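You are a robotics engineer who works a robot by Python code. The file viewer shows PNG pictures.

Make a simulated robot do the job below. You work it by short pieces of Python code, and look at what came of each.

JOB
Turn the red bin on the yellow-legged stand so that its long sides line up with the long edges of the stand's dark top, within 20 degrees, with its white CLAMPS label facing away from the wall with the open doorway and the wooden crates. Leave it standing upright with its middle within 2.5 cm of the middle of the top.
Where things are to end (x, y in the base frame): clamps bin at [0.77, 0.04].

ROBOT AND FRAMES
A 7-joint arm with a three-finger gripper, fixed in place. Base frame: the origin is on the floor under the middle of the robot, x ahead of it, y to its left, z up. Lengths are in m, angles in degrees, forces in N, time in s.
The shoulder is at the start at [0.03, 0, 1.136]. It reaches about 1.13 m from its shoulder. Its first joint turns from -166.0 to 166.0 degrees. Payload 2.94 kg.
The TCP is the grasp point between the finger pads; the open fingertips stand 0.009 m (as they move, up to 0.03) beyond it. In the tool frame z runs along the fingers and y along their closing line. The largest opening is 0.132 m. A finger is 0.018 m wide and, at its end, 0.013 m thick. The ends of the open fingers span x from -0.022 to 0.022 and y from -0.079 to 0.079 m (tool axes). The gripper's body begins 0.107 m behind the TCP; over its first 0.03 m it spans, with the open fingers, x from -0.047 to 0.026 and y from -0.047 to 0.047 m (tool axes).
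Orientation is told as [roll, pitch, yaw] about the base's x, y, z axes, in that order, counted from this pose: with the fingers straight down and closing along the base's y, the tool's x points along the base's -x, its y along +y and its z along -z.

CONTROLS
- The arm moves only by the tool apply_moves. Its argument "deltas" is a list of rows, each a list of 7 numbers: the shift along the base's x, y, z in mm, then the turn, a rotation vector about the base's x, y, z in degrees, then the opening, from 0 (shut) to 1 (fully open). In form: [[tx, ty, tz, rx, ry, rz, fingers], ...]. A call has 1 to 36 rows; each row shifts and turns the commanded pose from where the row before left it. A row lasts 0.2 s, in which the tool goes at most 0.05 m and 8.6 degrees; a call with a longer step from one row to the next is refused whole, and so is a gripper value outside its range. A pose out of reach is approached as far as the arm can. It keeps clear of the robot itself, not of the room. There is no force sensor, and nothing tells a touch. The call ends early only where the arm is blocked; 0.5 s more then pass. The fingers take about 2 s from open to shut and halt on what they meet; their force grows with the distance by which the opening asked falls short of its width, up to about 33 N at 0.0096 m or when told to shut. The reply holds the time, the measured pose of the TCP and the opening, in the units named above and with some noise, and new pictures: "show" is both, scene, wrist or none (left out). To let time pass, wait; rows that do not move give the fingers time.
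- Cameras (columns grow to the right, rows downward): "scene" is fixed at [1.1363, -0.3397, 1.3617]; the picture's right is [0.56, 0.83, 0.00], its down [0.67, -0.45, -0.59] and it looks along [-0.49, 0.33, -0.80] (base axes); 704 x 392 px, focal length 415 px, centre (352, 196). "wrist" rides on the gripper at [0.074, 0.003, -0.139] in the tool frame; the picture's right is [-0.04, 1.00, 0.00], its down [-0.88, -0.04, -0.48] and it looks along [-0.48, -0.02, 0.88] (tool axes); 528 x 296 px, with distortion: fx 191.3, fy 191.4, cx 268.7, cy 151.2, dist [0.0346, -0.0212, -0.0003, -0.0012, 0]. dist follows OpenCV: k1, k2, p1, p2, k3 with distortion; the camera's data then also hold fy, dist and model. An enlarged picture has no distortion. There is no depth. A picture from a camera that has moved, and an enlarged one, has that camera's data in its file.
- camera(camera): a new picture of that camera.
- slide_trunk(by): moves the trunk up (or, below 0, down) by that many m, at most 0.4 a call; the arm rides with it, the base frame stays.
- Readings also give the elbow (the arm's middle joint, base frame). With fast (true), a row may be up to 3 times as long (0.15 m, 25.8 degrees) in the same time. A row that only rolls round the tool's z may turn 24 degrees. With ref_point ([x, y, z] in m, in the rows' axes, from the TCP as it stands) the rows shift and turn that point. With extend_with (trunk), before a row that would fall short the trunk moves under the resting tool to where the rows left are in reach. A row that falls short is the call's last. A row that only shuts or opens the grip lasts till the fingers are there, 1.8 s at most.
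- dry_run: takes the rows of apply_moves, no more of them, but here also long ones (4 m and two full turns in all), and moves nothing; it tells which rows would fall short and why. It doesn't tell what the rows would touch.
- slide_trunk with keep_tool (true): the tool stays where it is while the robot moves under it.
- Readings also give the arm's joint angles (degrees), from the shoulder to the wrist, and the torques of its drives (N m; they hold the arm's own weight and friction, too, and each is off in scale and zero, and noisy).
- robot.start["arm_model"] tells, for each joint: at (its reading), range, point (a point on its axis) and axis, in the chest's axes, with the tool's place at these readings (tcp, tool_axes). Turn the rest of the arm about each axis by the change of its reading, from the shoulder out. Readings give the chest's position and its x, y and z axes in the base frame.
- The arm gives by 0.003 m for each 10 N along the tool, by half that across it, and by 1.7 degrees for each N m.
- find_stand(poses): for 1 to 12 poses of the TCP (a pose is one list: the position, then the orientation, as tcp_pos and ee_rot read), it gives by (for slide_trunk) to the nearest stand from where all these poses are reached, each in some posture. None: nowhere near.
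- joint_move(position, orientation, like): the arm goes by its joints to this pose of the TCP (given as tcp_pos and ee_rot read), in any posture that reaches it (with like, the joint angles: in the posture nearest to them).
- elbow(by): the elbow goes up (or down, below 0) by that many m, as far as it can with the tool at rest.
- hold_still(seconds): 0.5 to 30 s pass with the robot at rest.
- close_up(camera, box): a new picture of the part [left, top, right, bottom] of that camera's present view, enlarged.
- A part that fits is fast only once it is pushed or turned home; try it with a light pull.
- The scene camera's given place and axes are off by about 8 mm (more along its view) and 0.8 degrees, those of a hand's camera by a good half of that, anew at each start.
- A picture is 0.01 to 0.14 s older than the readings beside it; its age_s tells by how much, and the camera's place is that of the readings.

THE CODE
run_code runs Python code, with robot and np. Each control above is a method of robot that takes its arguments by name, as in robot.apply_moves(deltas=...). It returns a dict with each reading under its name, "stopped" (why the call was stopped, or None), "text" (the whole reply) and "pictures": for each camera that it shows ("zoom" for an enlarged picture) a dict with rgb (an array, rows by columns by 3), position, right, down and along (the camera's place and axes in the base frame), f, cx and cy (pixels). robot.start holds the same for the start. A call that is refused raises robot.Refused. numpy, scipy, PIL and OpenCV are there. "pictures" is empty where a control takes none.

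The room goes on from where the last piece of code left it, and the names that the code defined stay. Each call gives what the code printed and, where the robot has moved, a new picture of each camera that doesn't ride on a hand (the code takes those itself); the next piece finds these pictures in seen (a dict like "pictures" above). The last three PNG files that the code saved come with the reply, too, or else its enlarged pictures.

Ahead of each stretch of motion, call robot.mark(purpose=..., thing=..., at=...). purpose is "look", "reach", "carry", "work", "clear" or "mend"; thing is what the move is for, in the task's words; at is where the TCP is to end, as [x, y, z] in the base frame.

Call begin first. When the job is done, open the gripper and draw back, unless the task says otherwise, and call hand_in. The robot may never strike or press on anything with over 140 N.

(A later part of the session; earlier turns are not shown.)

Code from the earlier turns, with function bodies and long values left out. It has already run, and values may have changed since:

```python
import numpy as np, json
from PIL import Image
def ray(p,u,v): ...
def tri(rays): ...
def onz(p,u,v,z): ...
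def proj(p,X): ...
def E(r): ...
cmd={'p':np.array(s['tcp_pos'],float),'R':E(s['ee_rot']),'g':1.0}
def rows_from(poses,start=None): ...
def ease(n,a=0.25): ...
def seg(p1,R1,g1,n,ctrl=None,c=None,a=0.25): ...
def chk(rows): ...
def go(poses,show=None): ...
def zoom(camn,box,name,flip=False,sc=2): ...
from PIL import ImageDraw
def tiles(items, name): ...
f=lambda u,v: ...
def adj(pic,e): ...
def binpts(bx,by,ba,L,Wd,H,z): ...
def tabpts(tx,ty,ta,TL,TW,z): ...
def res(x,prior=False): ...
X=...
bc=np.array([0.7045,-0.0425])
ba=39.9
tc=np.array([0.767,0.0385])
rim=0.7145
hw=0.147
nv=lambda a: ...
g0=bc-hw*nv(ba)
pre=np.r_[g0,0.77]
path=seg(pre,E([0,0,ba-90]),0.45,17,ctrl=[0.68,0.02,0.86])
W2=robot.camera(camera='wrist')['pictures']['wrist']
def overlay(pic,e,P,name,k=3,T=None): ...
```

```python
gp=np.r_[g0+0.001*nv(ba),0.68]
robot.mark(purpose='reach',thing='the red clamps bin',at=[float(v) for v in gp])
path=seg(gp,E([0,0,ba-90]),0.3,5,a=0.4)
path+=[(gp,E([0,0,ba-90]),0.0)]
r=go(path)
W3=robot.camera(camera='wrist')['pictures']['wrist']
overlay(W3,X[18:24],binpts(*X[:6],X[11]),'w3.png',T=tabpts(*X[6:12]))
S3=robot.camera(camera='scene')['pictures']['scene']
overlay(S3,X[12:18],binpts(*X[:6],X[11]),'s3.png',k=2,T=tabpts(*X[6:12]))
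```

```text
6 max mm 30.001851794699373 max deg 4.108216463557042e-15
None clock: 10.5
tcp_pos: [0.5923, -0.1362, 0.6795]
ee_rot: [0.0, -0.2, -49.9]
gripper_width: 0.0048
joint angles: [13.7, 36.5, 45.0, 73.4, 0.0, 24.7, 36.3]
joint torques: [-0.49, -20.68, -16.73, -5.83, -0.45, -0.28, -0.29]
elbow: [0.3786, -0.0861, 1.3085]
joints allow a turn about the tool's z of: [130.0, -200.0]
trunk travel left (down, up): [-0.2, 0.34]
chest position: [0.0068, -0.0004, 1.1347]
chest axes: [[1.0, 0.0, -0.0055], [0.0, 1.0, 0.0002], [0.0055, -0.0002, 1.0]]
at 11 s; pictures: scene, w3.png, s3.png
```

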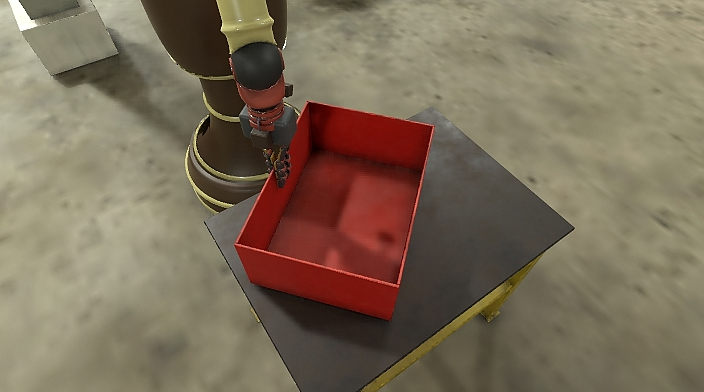

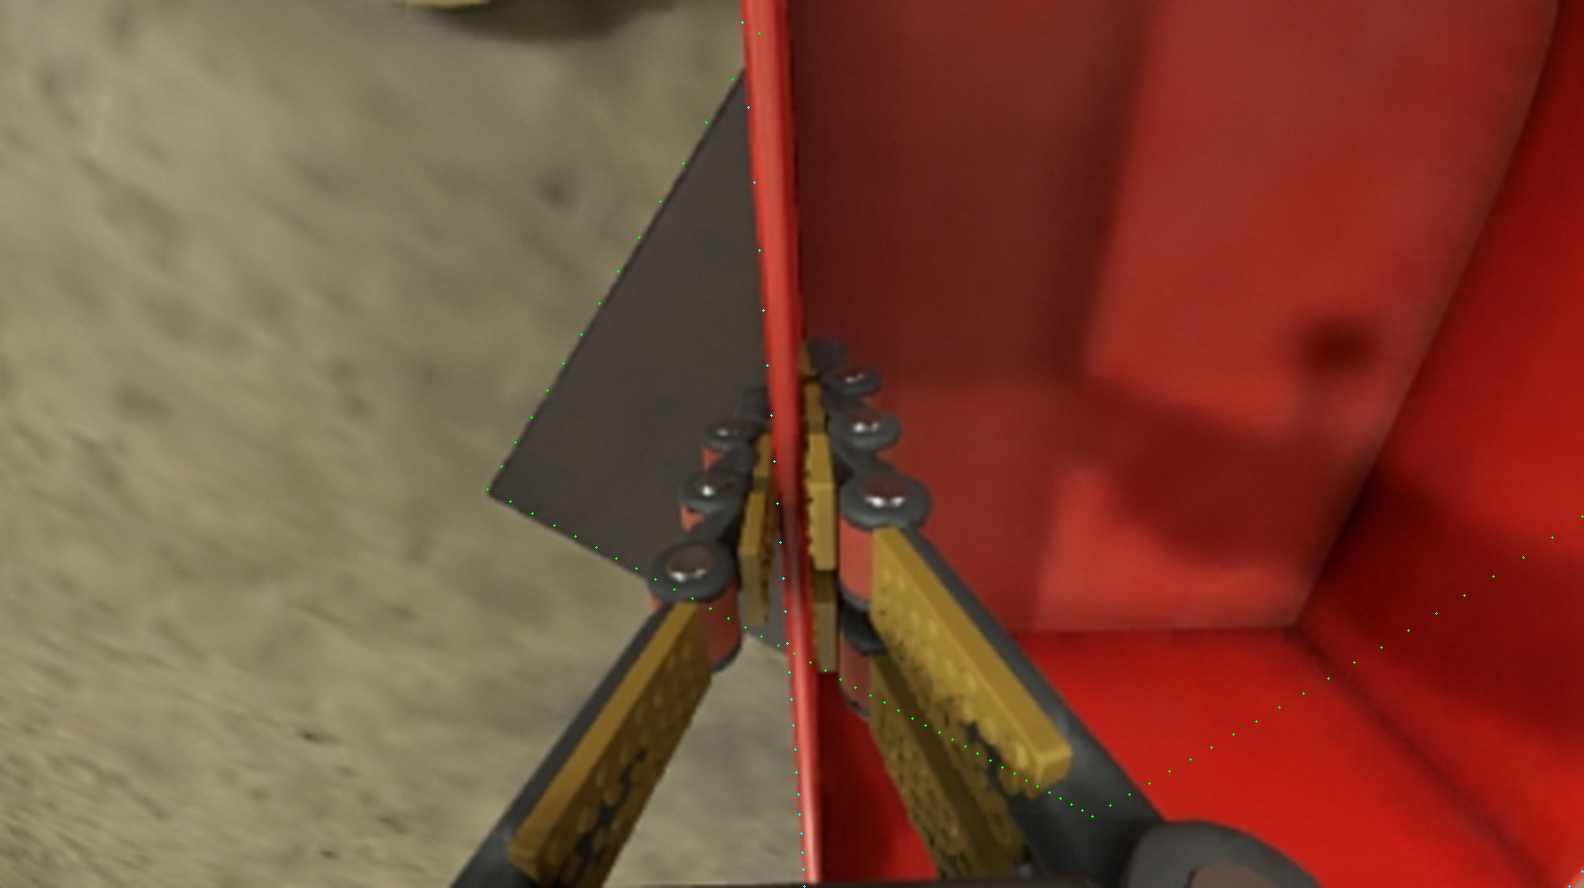

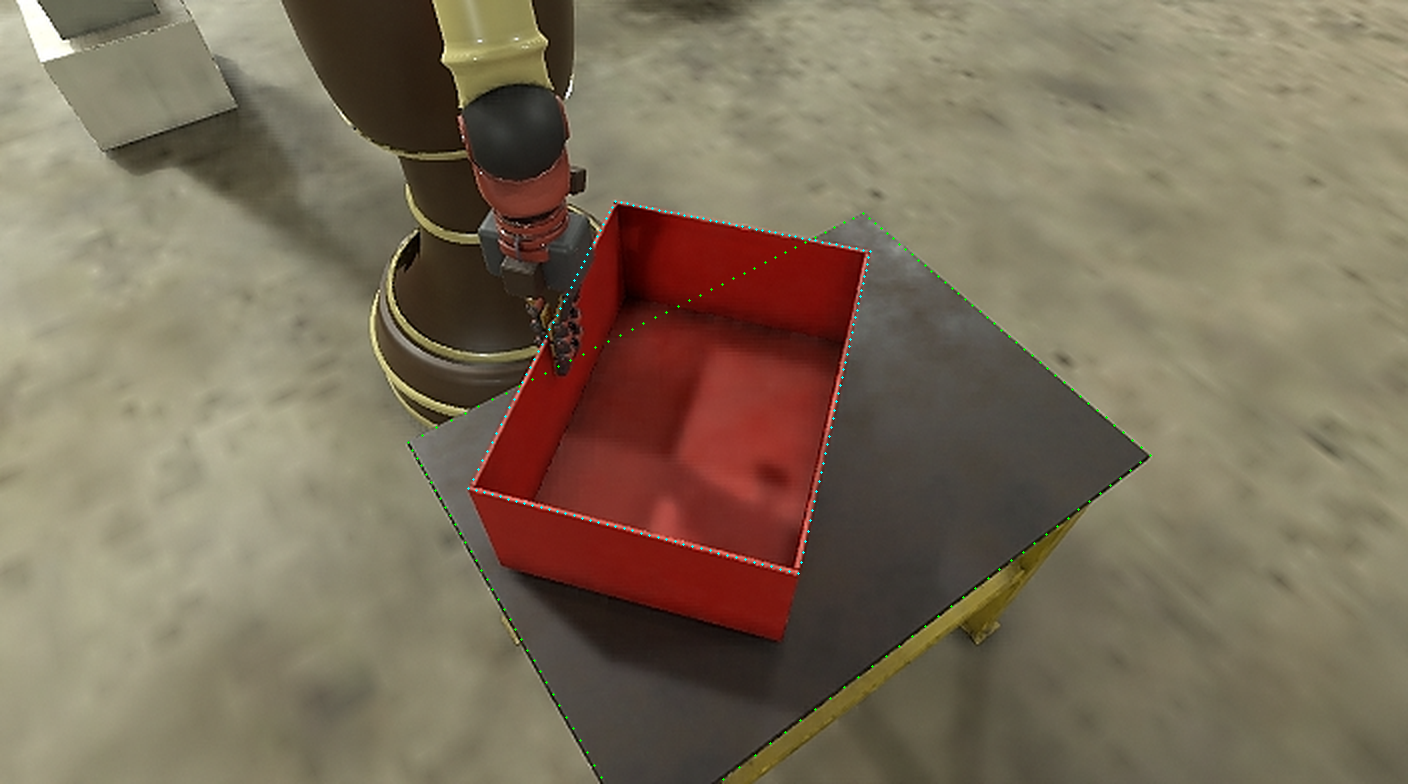

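```python
off=gp[:2]-bc
def rot2(a): a=np.radians(a);return np.array([[np.cos(a),-np.sin(a)],[np.sin(a),np.cos(a)]])
path=[]
for t in ease(14,0.3):
    da=-ba*t
    c=bc+(tc-bc)*t
    path.append((np.r_[c+rot2(da)@off,0.68+0.0015*min(1,t*8)],E([0,0,ba-90+da]),0.0))
print(path[-1][0],robot.dry_run(deltas=rows_from(path))['text'])
robot.mark(purpose='work',thing='the red clamps bin',at=[float(v) for v in path[-1][0]])
r=go(path)
goal=binpts(tc[0],tc[1],0,*X[3:6],X[11])
W4=robot.camera(camera='wrist')['pictures']['wrist']
overlay(W4,X[18:24],goal,'w4.png',T=tabpts(*X[6:12]))
S4=robot.camera(camera='scene')['pictures']['scene']
overlay(S4,X[12:18],goal,'s4.png',k=2,T=tabpts(*X[6:12]))
```

```text
[0.621  0.0385 0.6815] every row is in reach
14 max mm 19.035998278699786 max deg 4.067475728155353
None clock: 13.7
tcp_pos: [0.6208, 0.0402, 0.6799]
ee_rot: [0.0, -0.3, -88.8]
gripper_width: 0.0052
joint angles: [-3.9, 38.0, 43.7, 71.8, -0.4, 26.3, 93.1]
joint torques: [0.91, -23.12, -19.29, -7.1, -0.44, -0.74, 0.31]
elbow: [0.3955, 0.0268, 1.3022]
joints allow a turn about the tool's z of: [70.0, -260.0]
trunk travel left (down, up): [-0.2, 0.34]
chest position: [0.0064, 0.0023, 1.1345]
chest axes: [[1.0, 0.0, -0.0061], [-0.0001, 1.0, -0.0015], [0.0061, 0.0015, 1.0]]
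at 14 s; pictures: scene, w4.png, s4.png
```

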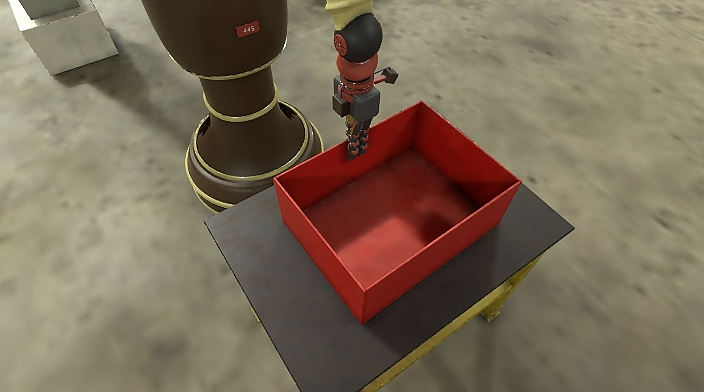

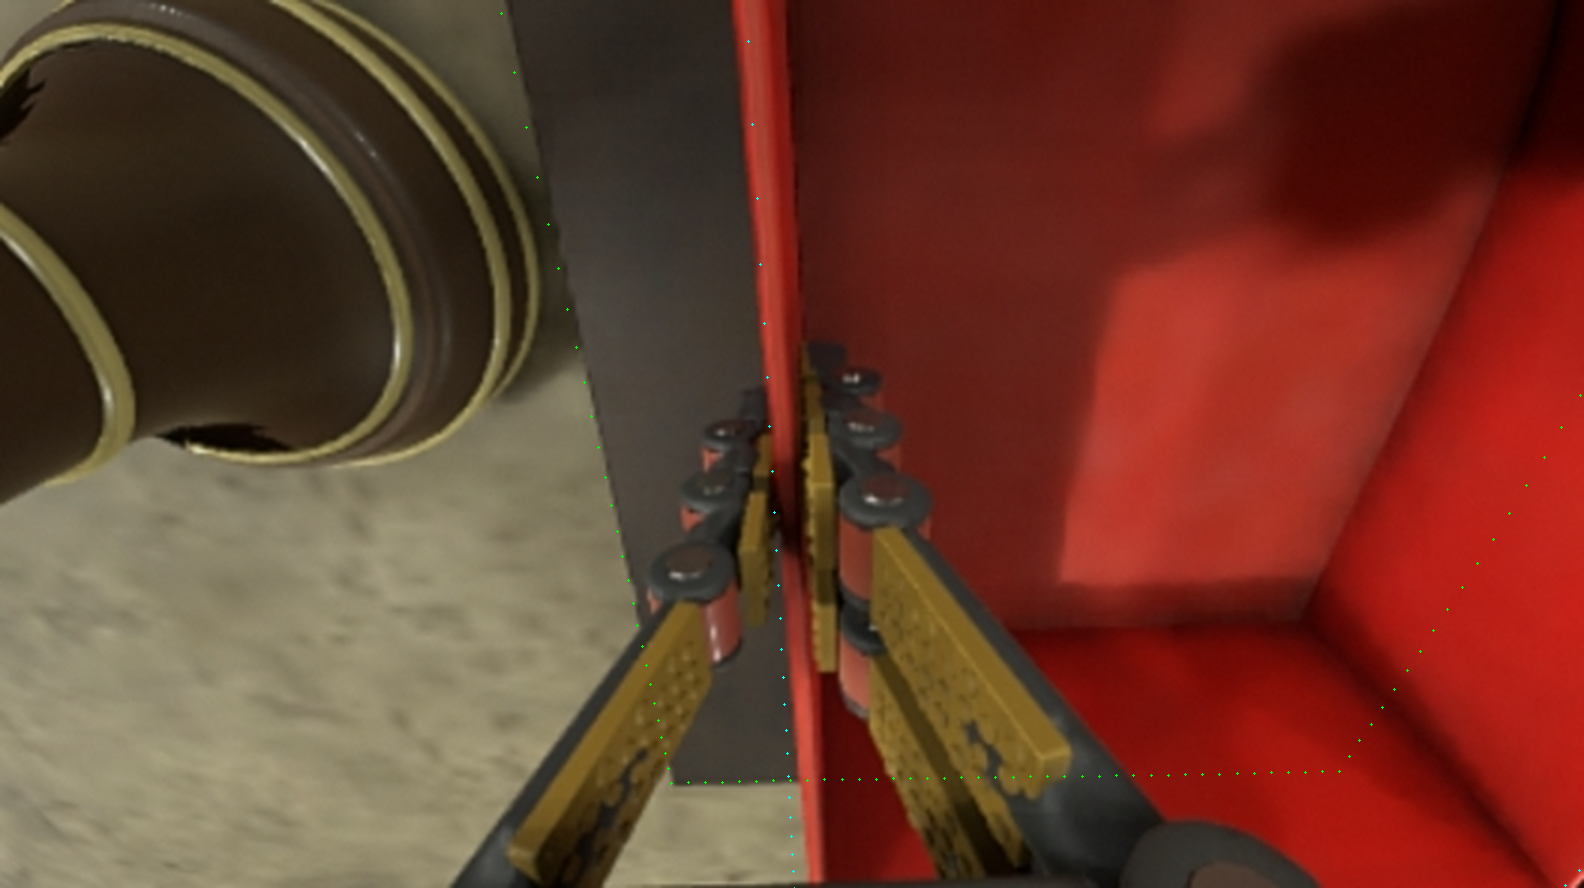

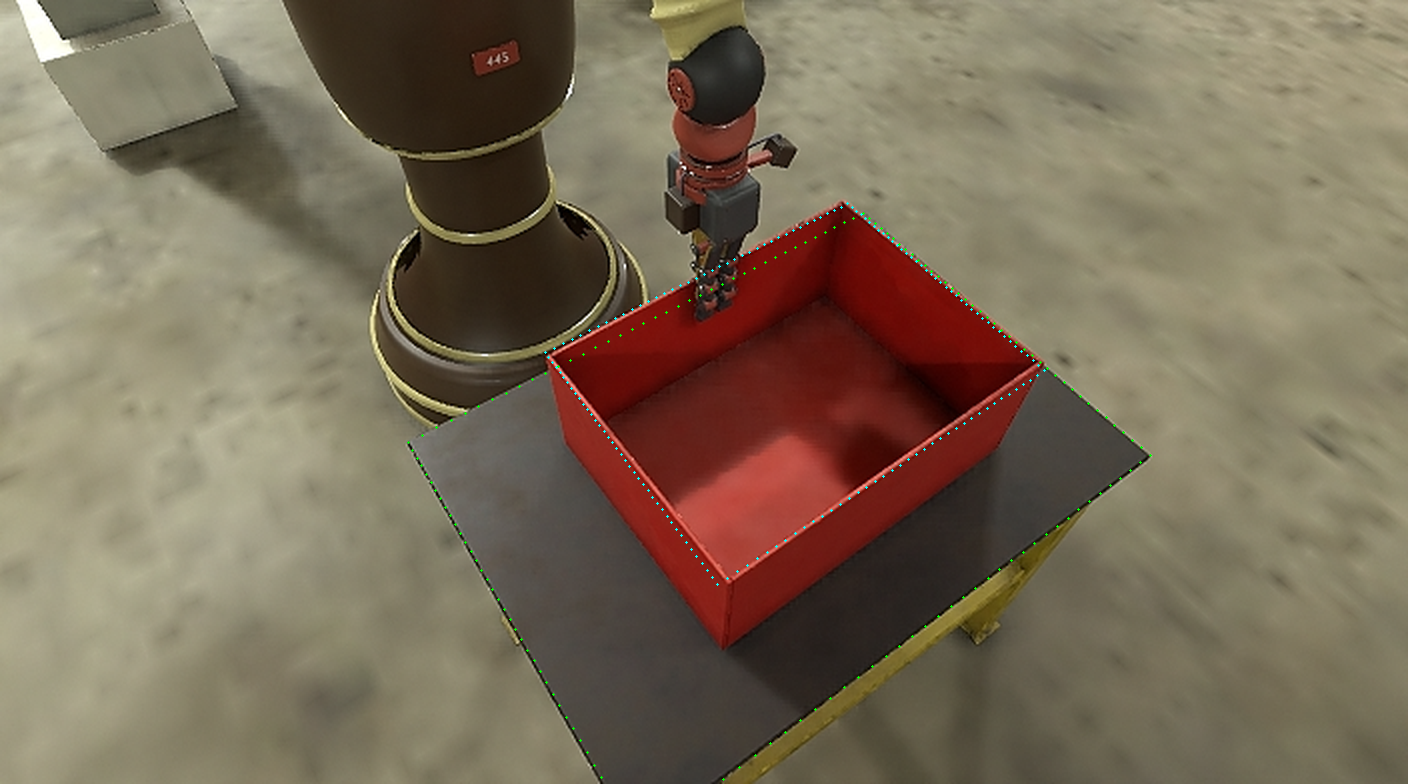

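```python
qS=adj(S4,X[12:18])
cs=np.array([onz(qS,u/2,v/2,rim) for u,v in [(843,201),(1044,362),(729,582),(547,355)]])
c=cs.mean(0);d=(cs[0]-cs[3])+(cs[1]-cs[2]);ang=np.degrees(np.arctan2(d[1],d[0]))-90
print(cs,c,ang,np.linalg.norm(c[:2]-[0.77,0.04]),np.linalg.norm(c[:2]-X[6:8]))
if np.linalg.norm(c[:2]-[0.77,0.04])<0.013 and abs(ang)<6:
    p0=cmd['p'].copy();Rg=cmd['R'];end=np.array([0.50,0.04,0.83])
    path=[(p0,Rg,0.35)]
    path+=[(p0+[0,0,dz],Rg,g) for dz,g in [(0.012,0.42),(0.038,0.5),(0.068,0.58)]]
    path+=[(np.array(q),Rg,g) for q,g in [([0.614,0.039,0.780],0.67),([0.594,0.039,0.805],0.76),([0.564,0.04,0.821],0.85),([0.533,0.04,0.828],0.93),([0.51,0.04,0.83],1.0),(end,1.0)]]
    print(robot.dry_run(deltas=rows_from(path))['text'])
    robot.mark(purpose='clear',thing='the red clamps bin',at=[float(v) for v in end])
    r=go(path)
    W5=robot.camera(camera='wrist')['pictures']['wrist']
    overlay(W5,X[18:24],goal,'w5.png',T=tabpts(*X[6:12]))
    S5=robot.camera(camera='scene')['pictures']['scene']
    overlay(S5,X[12:18],goal,'s5.png',k=2,T=tabpts(*X[6:12]))
```

```text
[[ 0.6108  0.2355  0.7145]
 [ 0.9081  0.245   0.7145]
 [ 0.9196 -0.1513  0.7145]
 [ 0.6216 -0.1602  0.7145]] [0.765  0.0423 0.7145] 1.6130649191236728 0.005490814724518009 0.00443954741713095
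every row is in reach
10 max mm 34.01470270338988 max deg 0.0
None clock: 17.5
tcp_pos: [0.4995, 0.0401, 0.8302]
ee_rot: [0.1, -0.2, -89.8]
gripper_width: 0.1323
joint angles: [-4.9, 8.6, 46.7, 97.6, -0.4, 26.7, 95.1]
joint torques: [0.21, -14.71, -16.49, -6.73, -0.29, -0.48, -0.23]
elbow: [0.2719, 0.0207, 1.4481]
joints allow a turn about the tool's z of: [70.0, -260.0]
trunk travel left (down, up): [-0.2, 0.34]
chest position: [0.0045, 0.0009, 1.1365]
chest axes: [[1.0, 0.0, -0.0041], [0.0, 1.0, -0.0012], [0.0041, 0.0012, 1.0]]
at 18 s; pictures: scene, w5.png, s5.png
```

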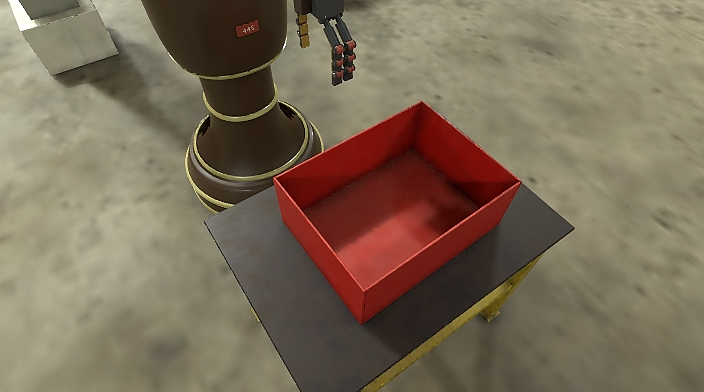

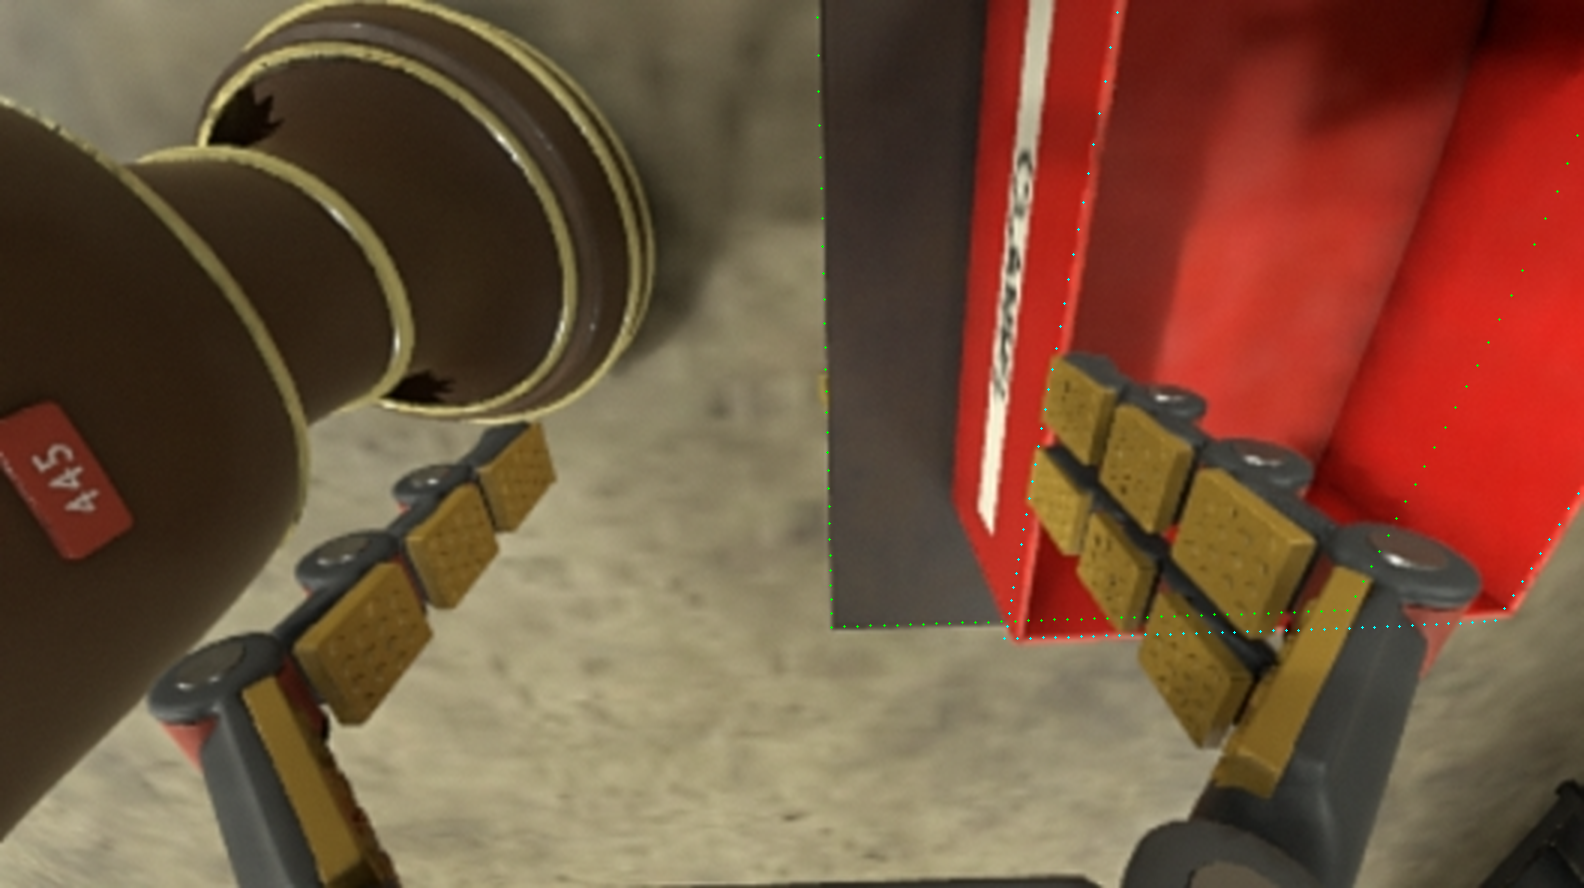

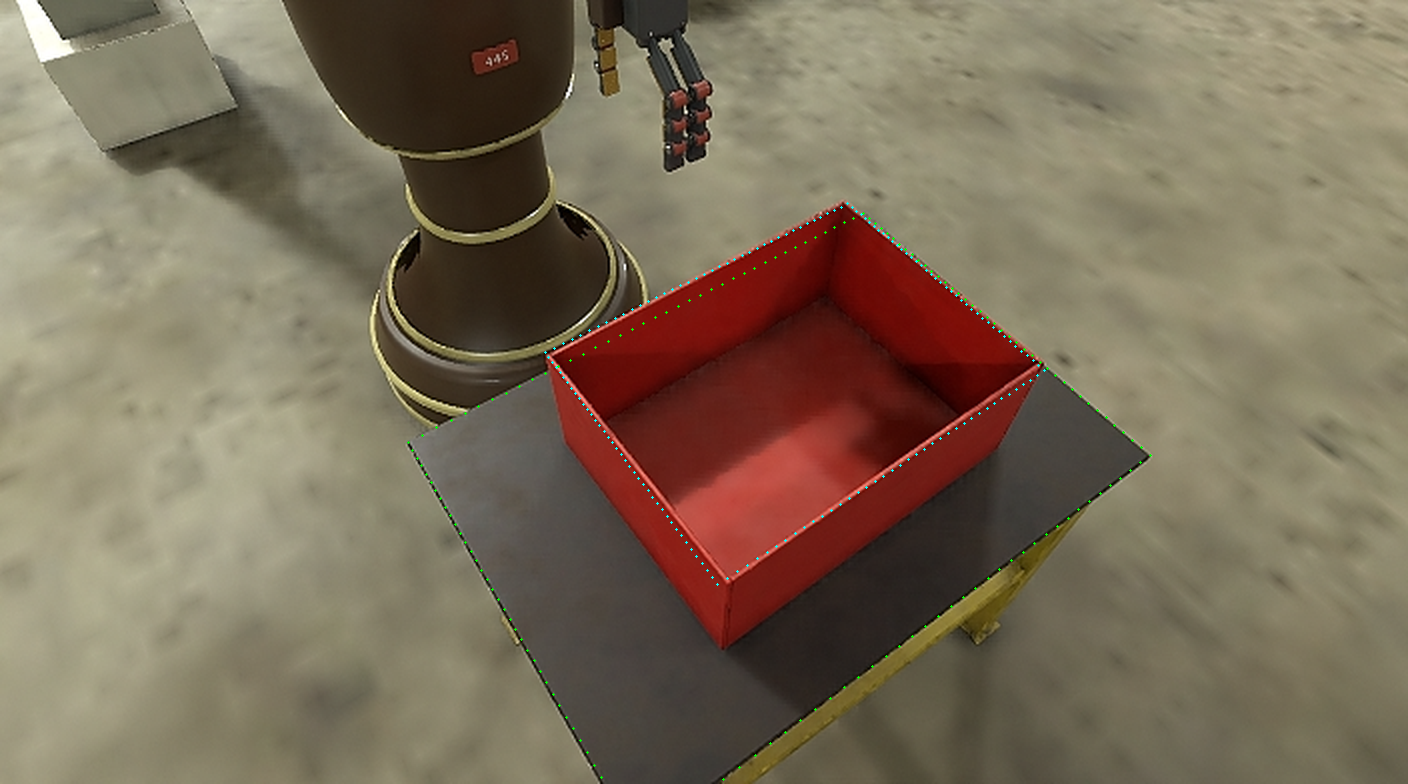

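Request:
hand_in()

```text
Handed in.
```

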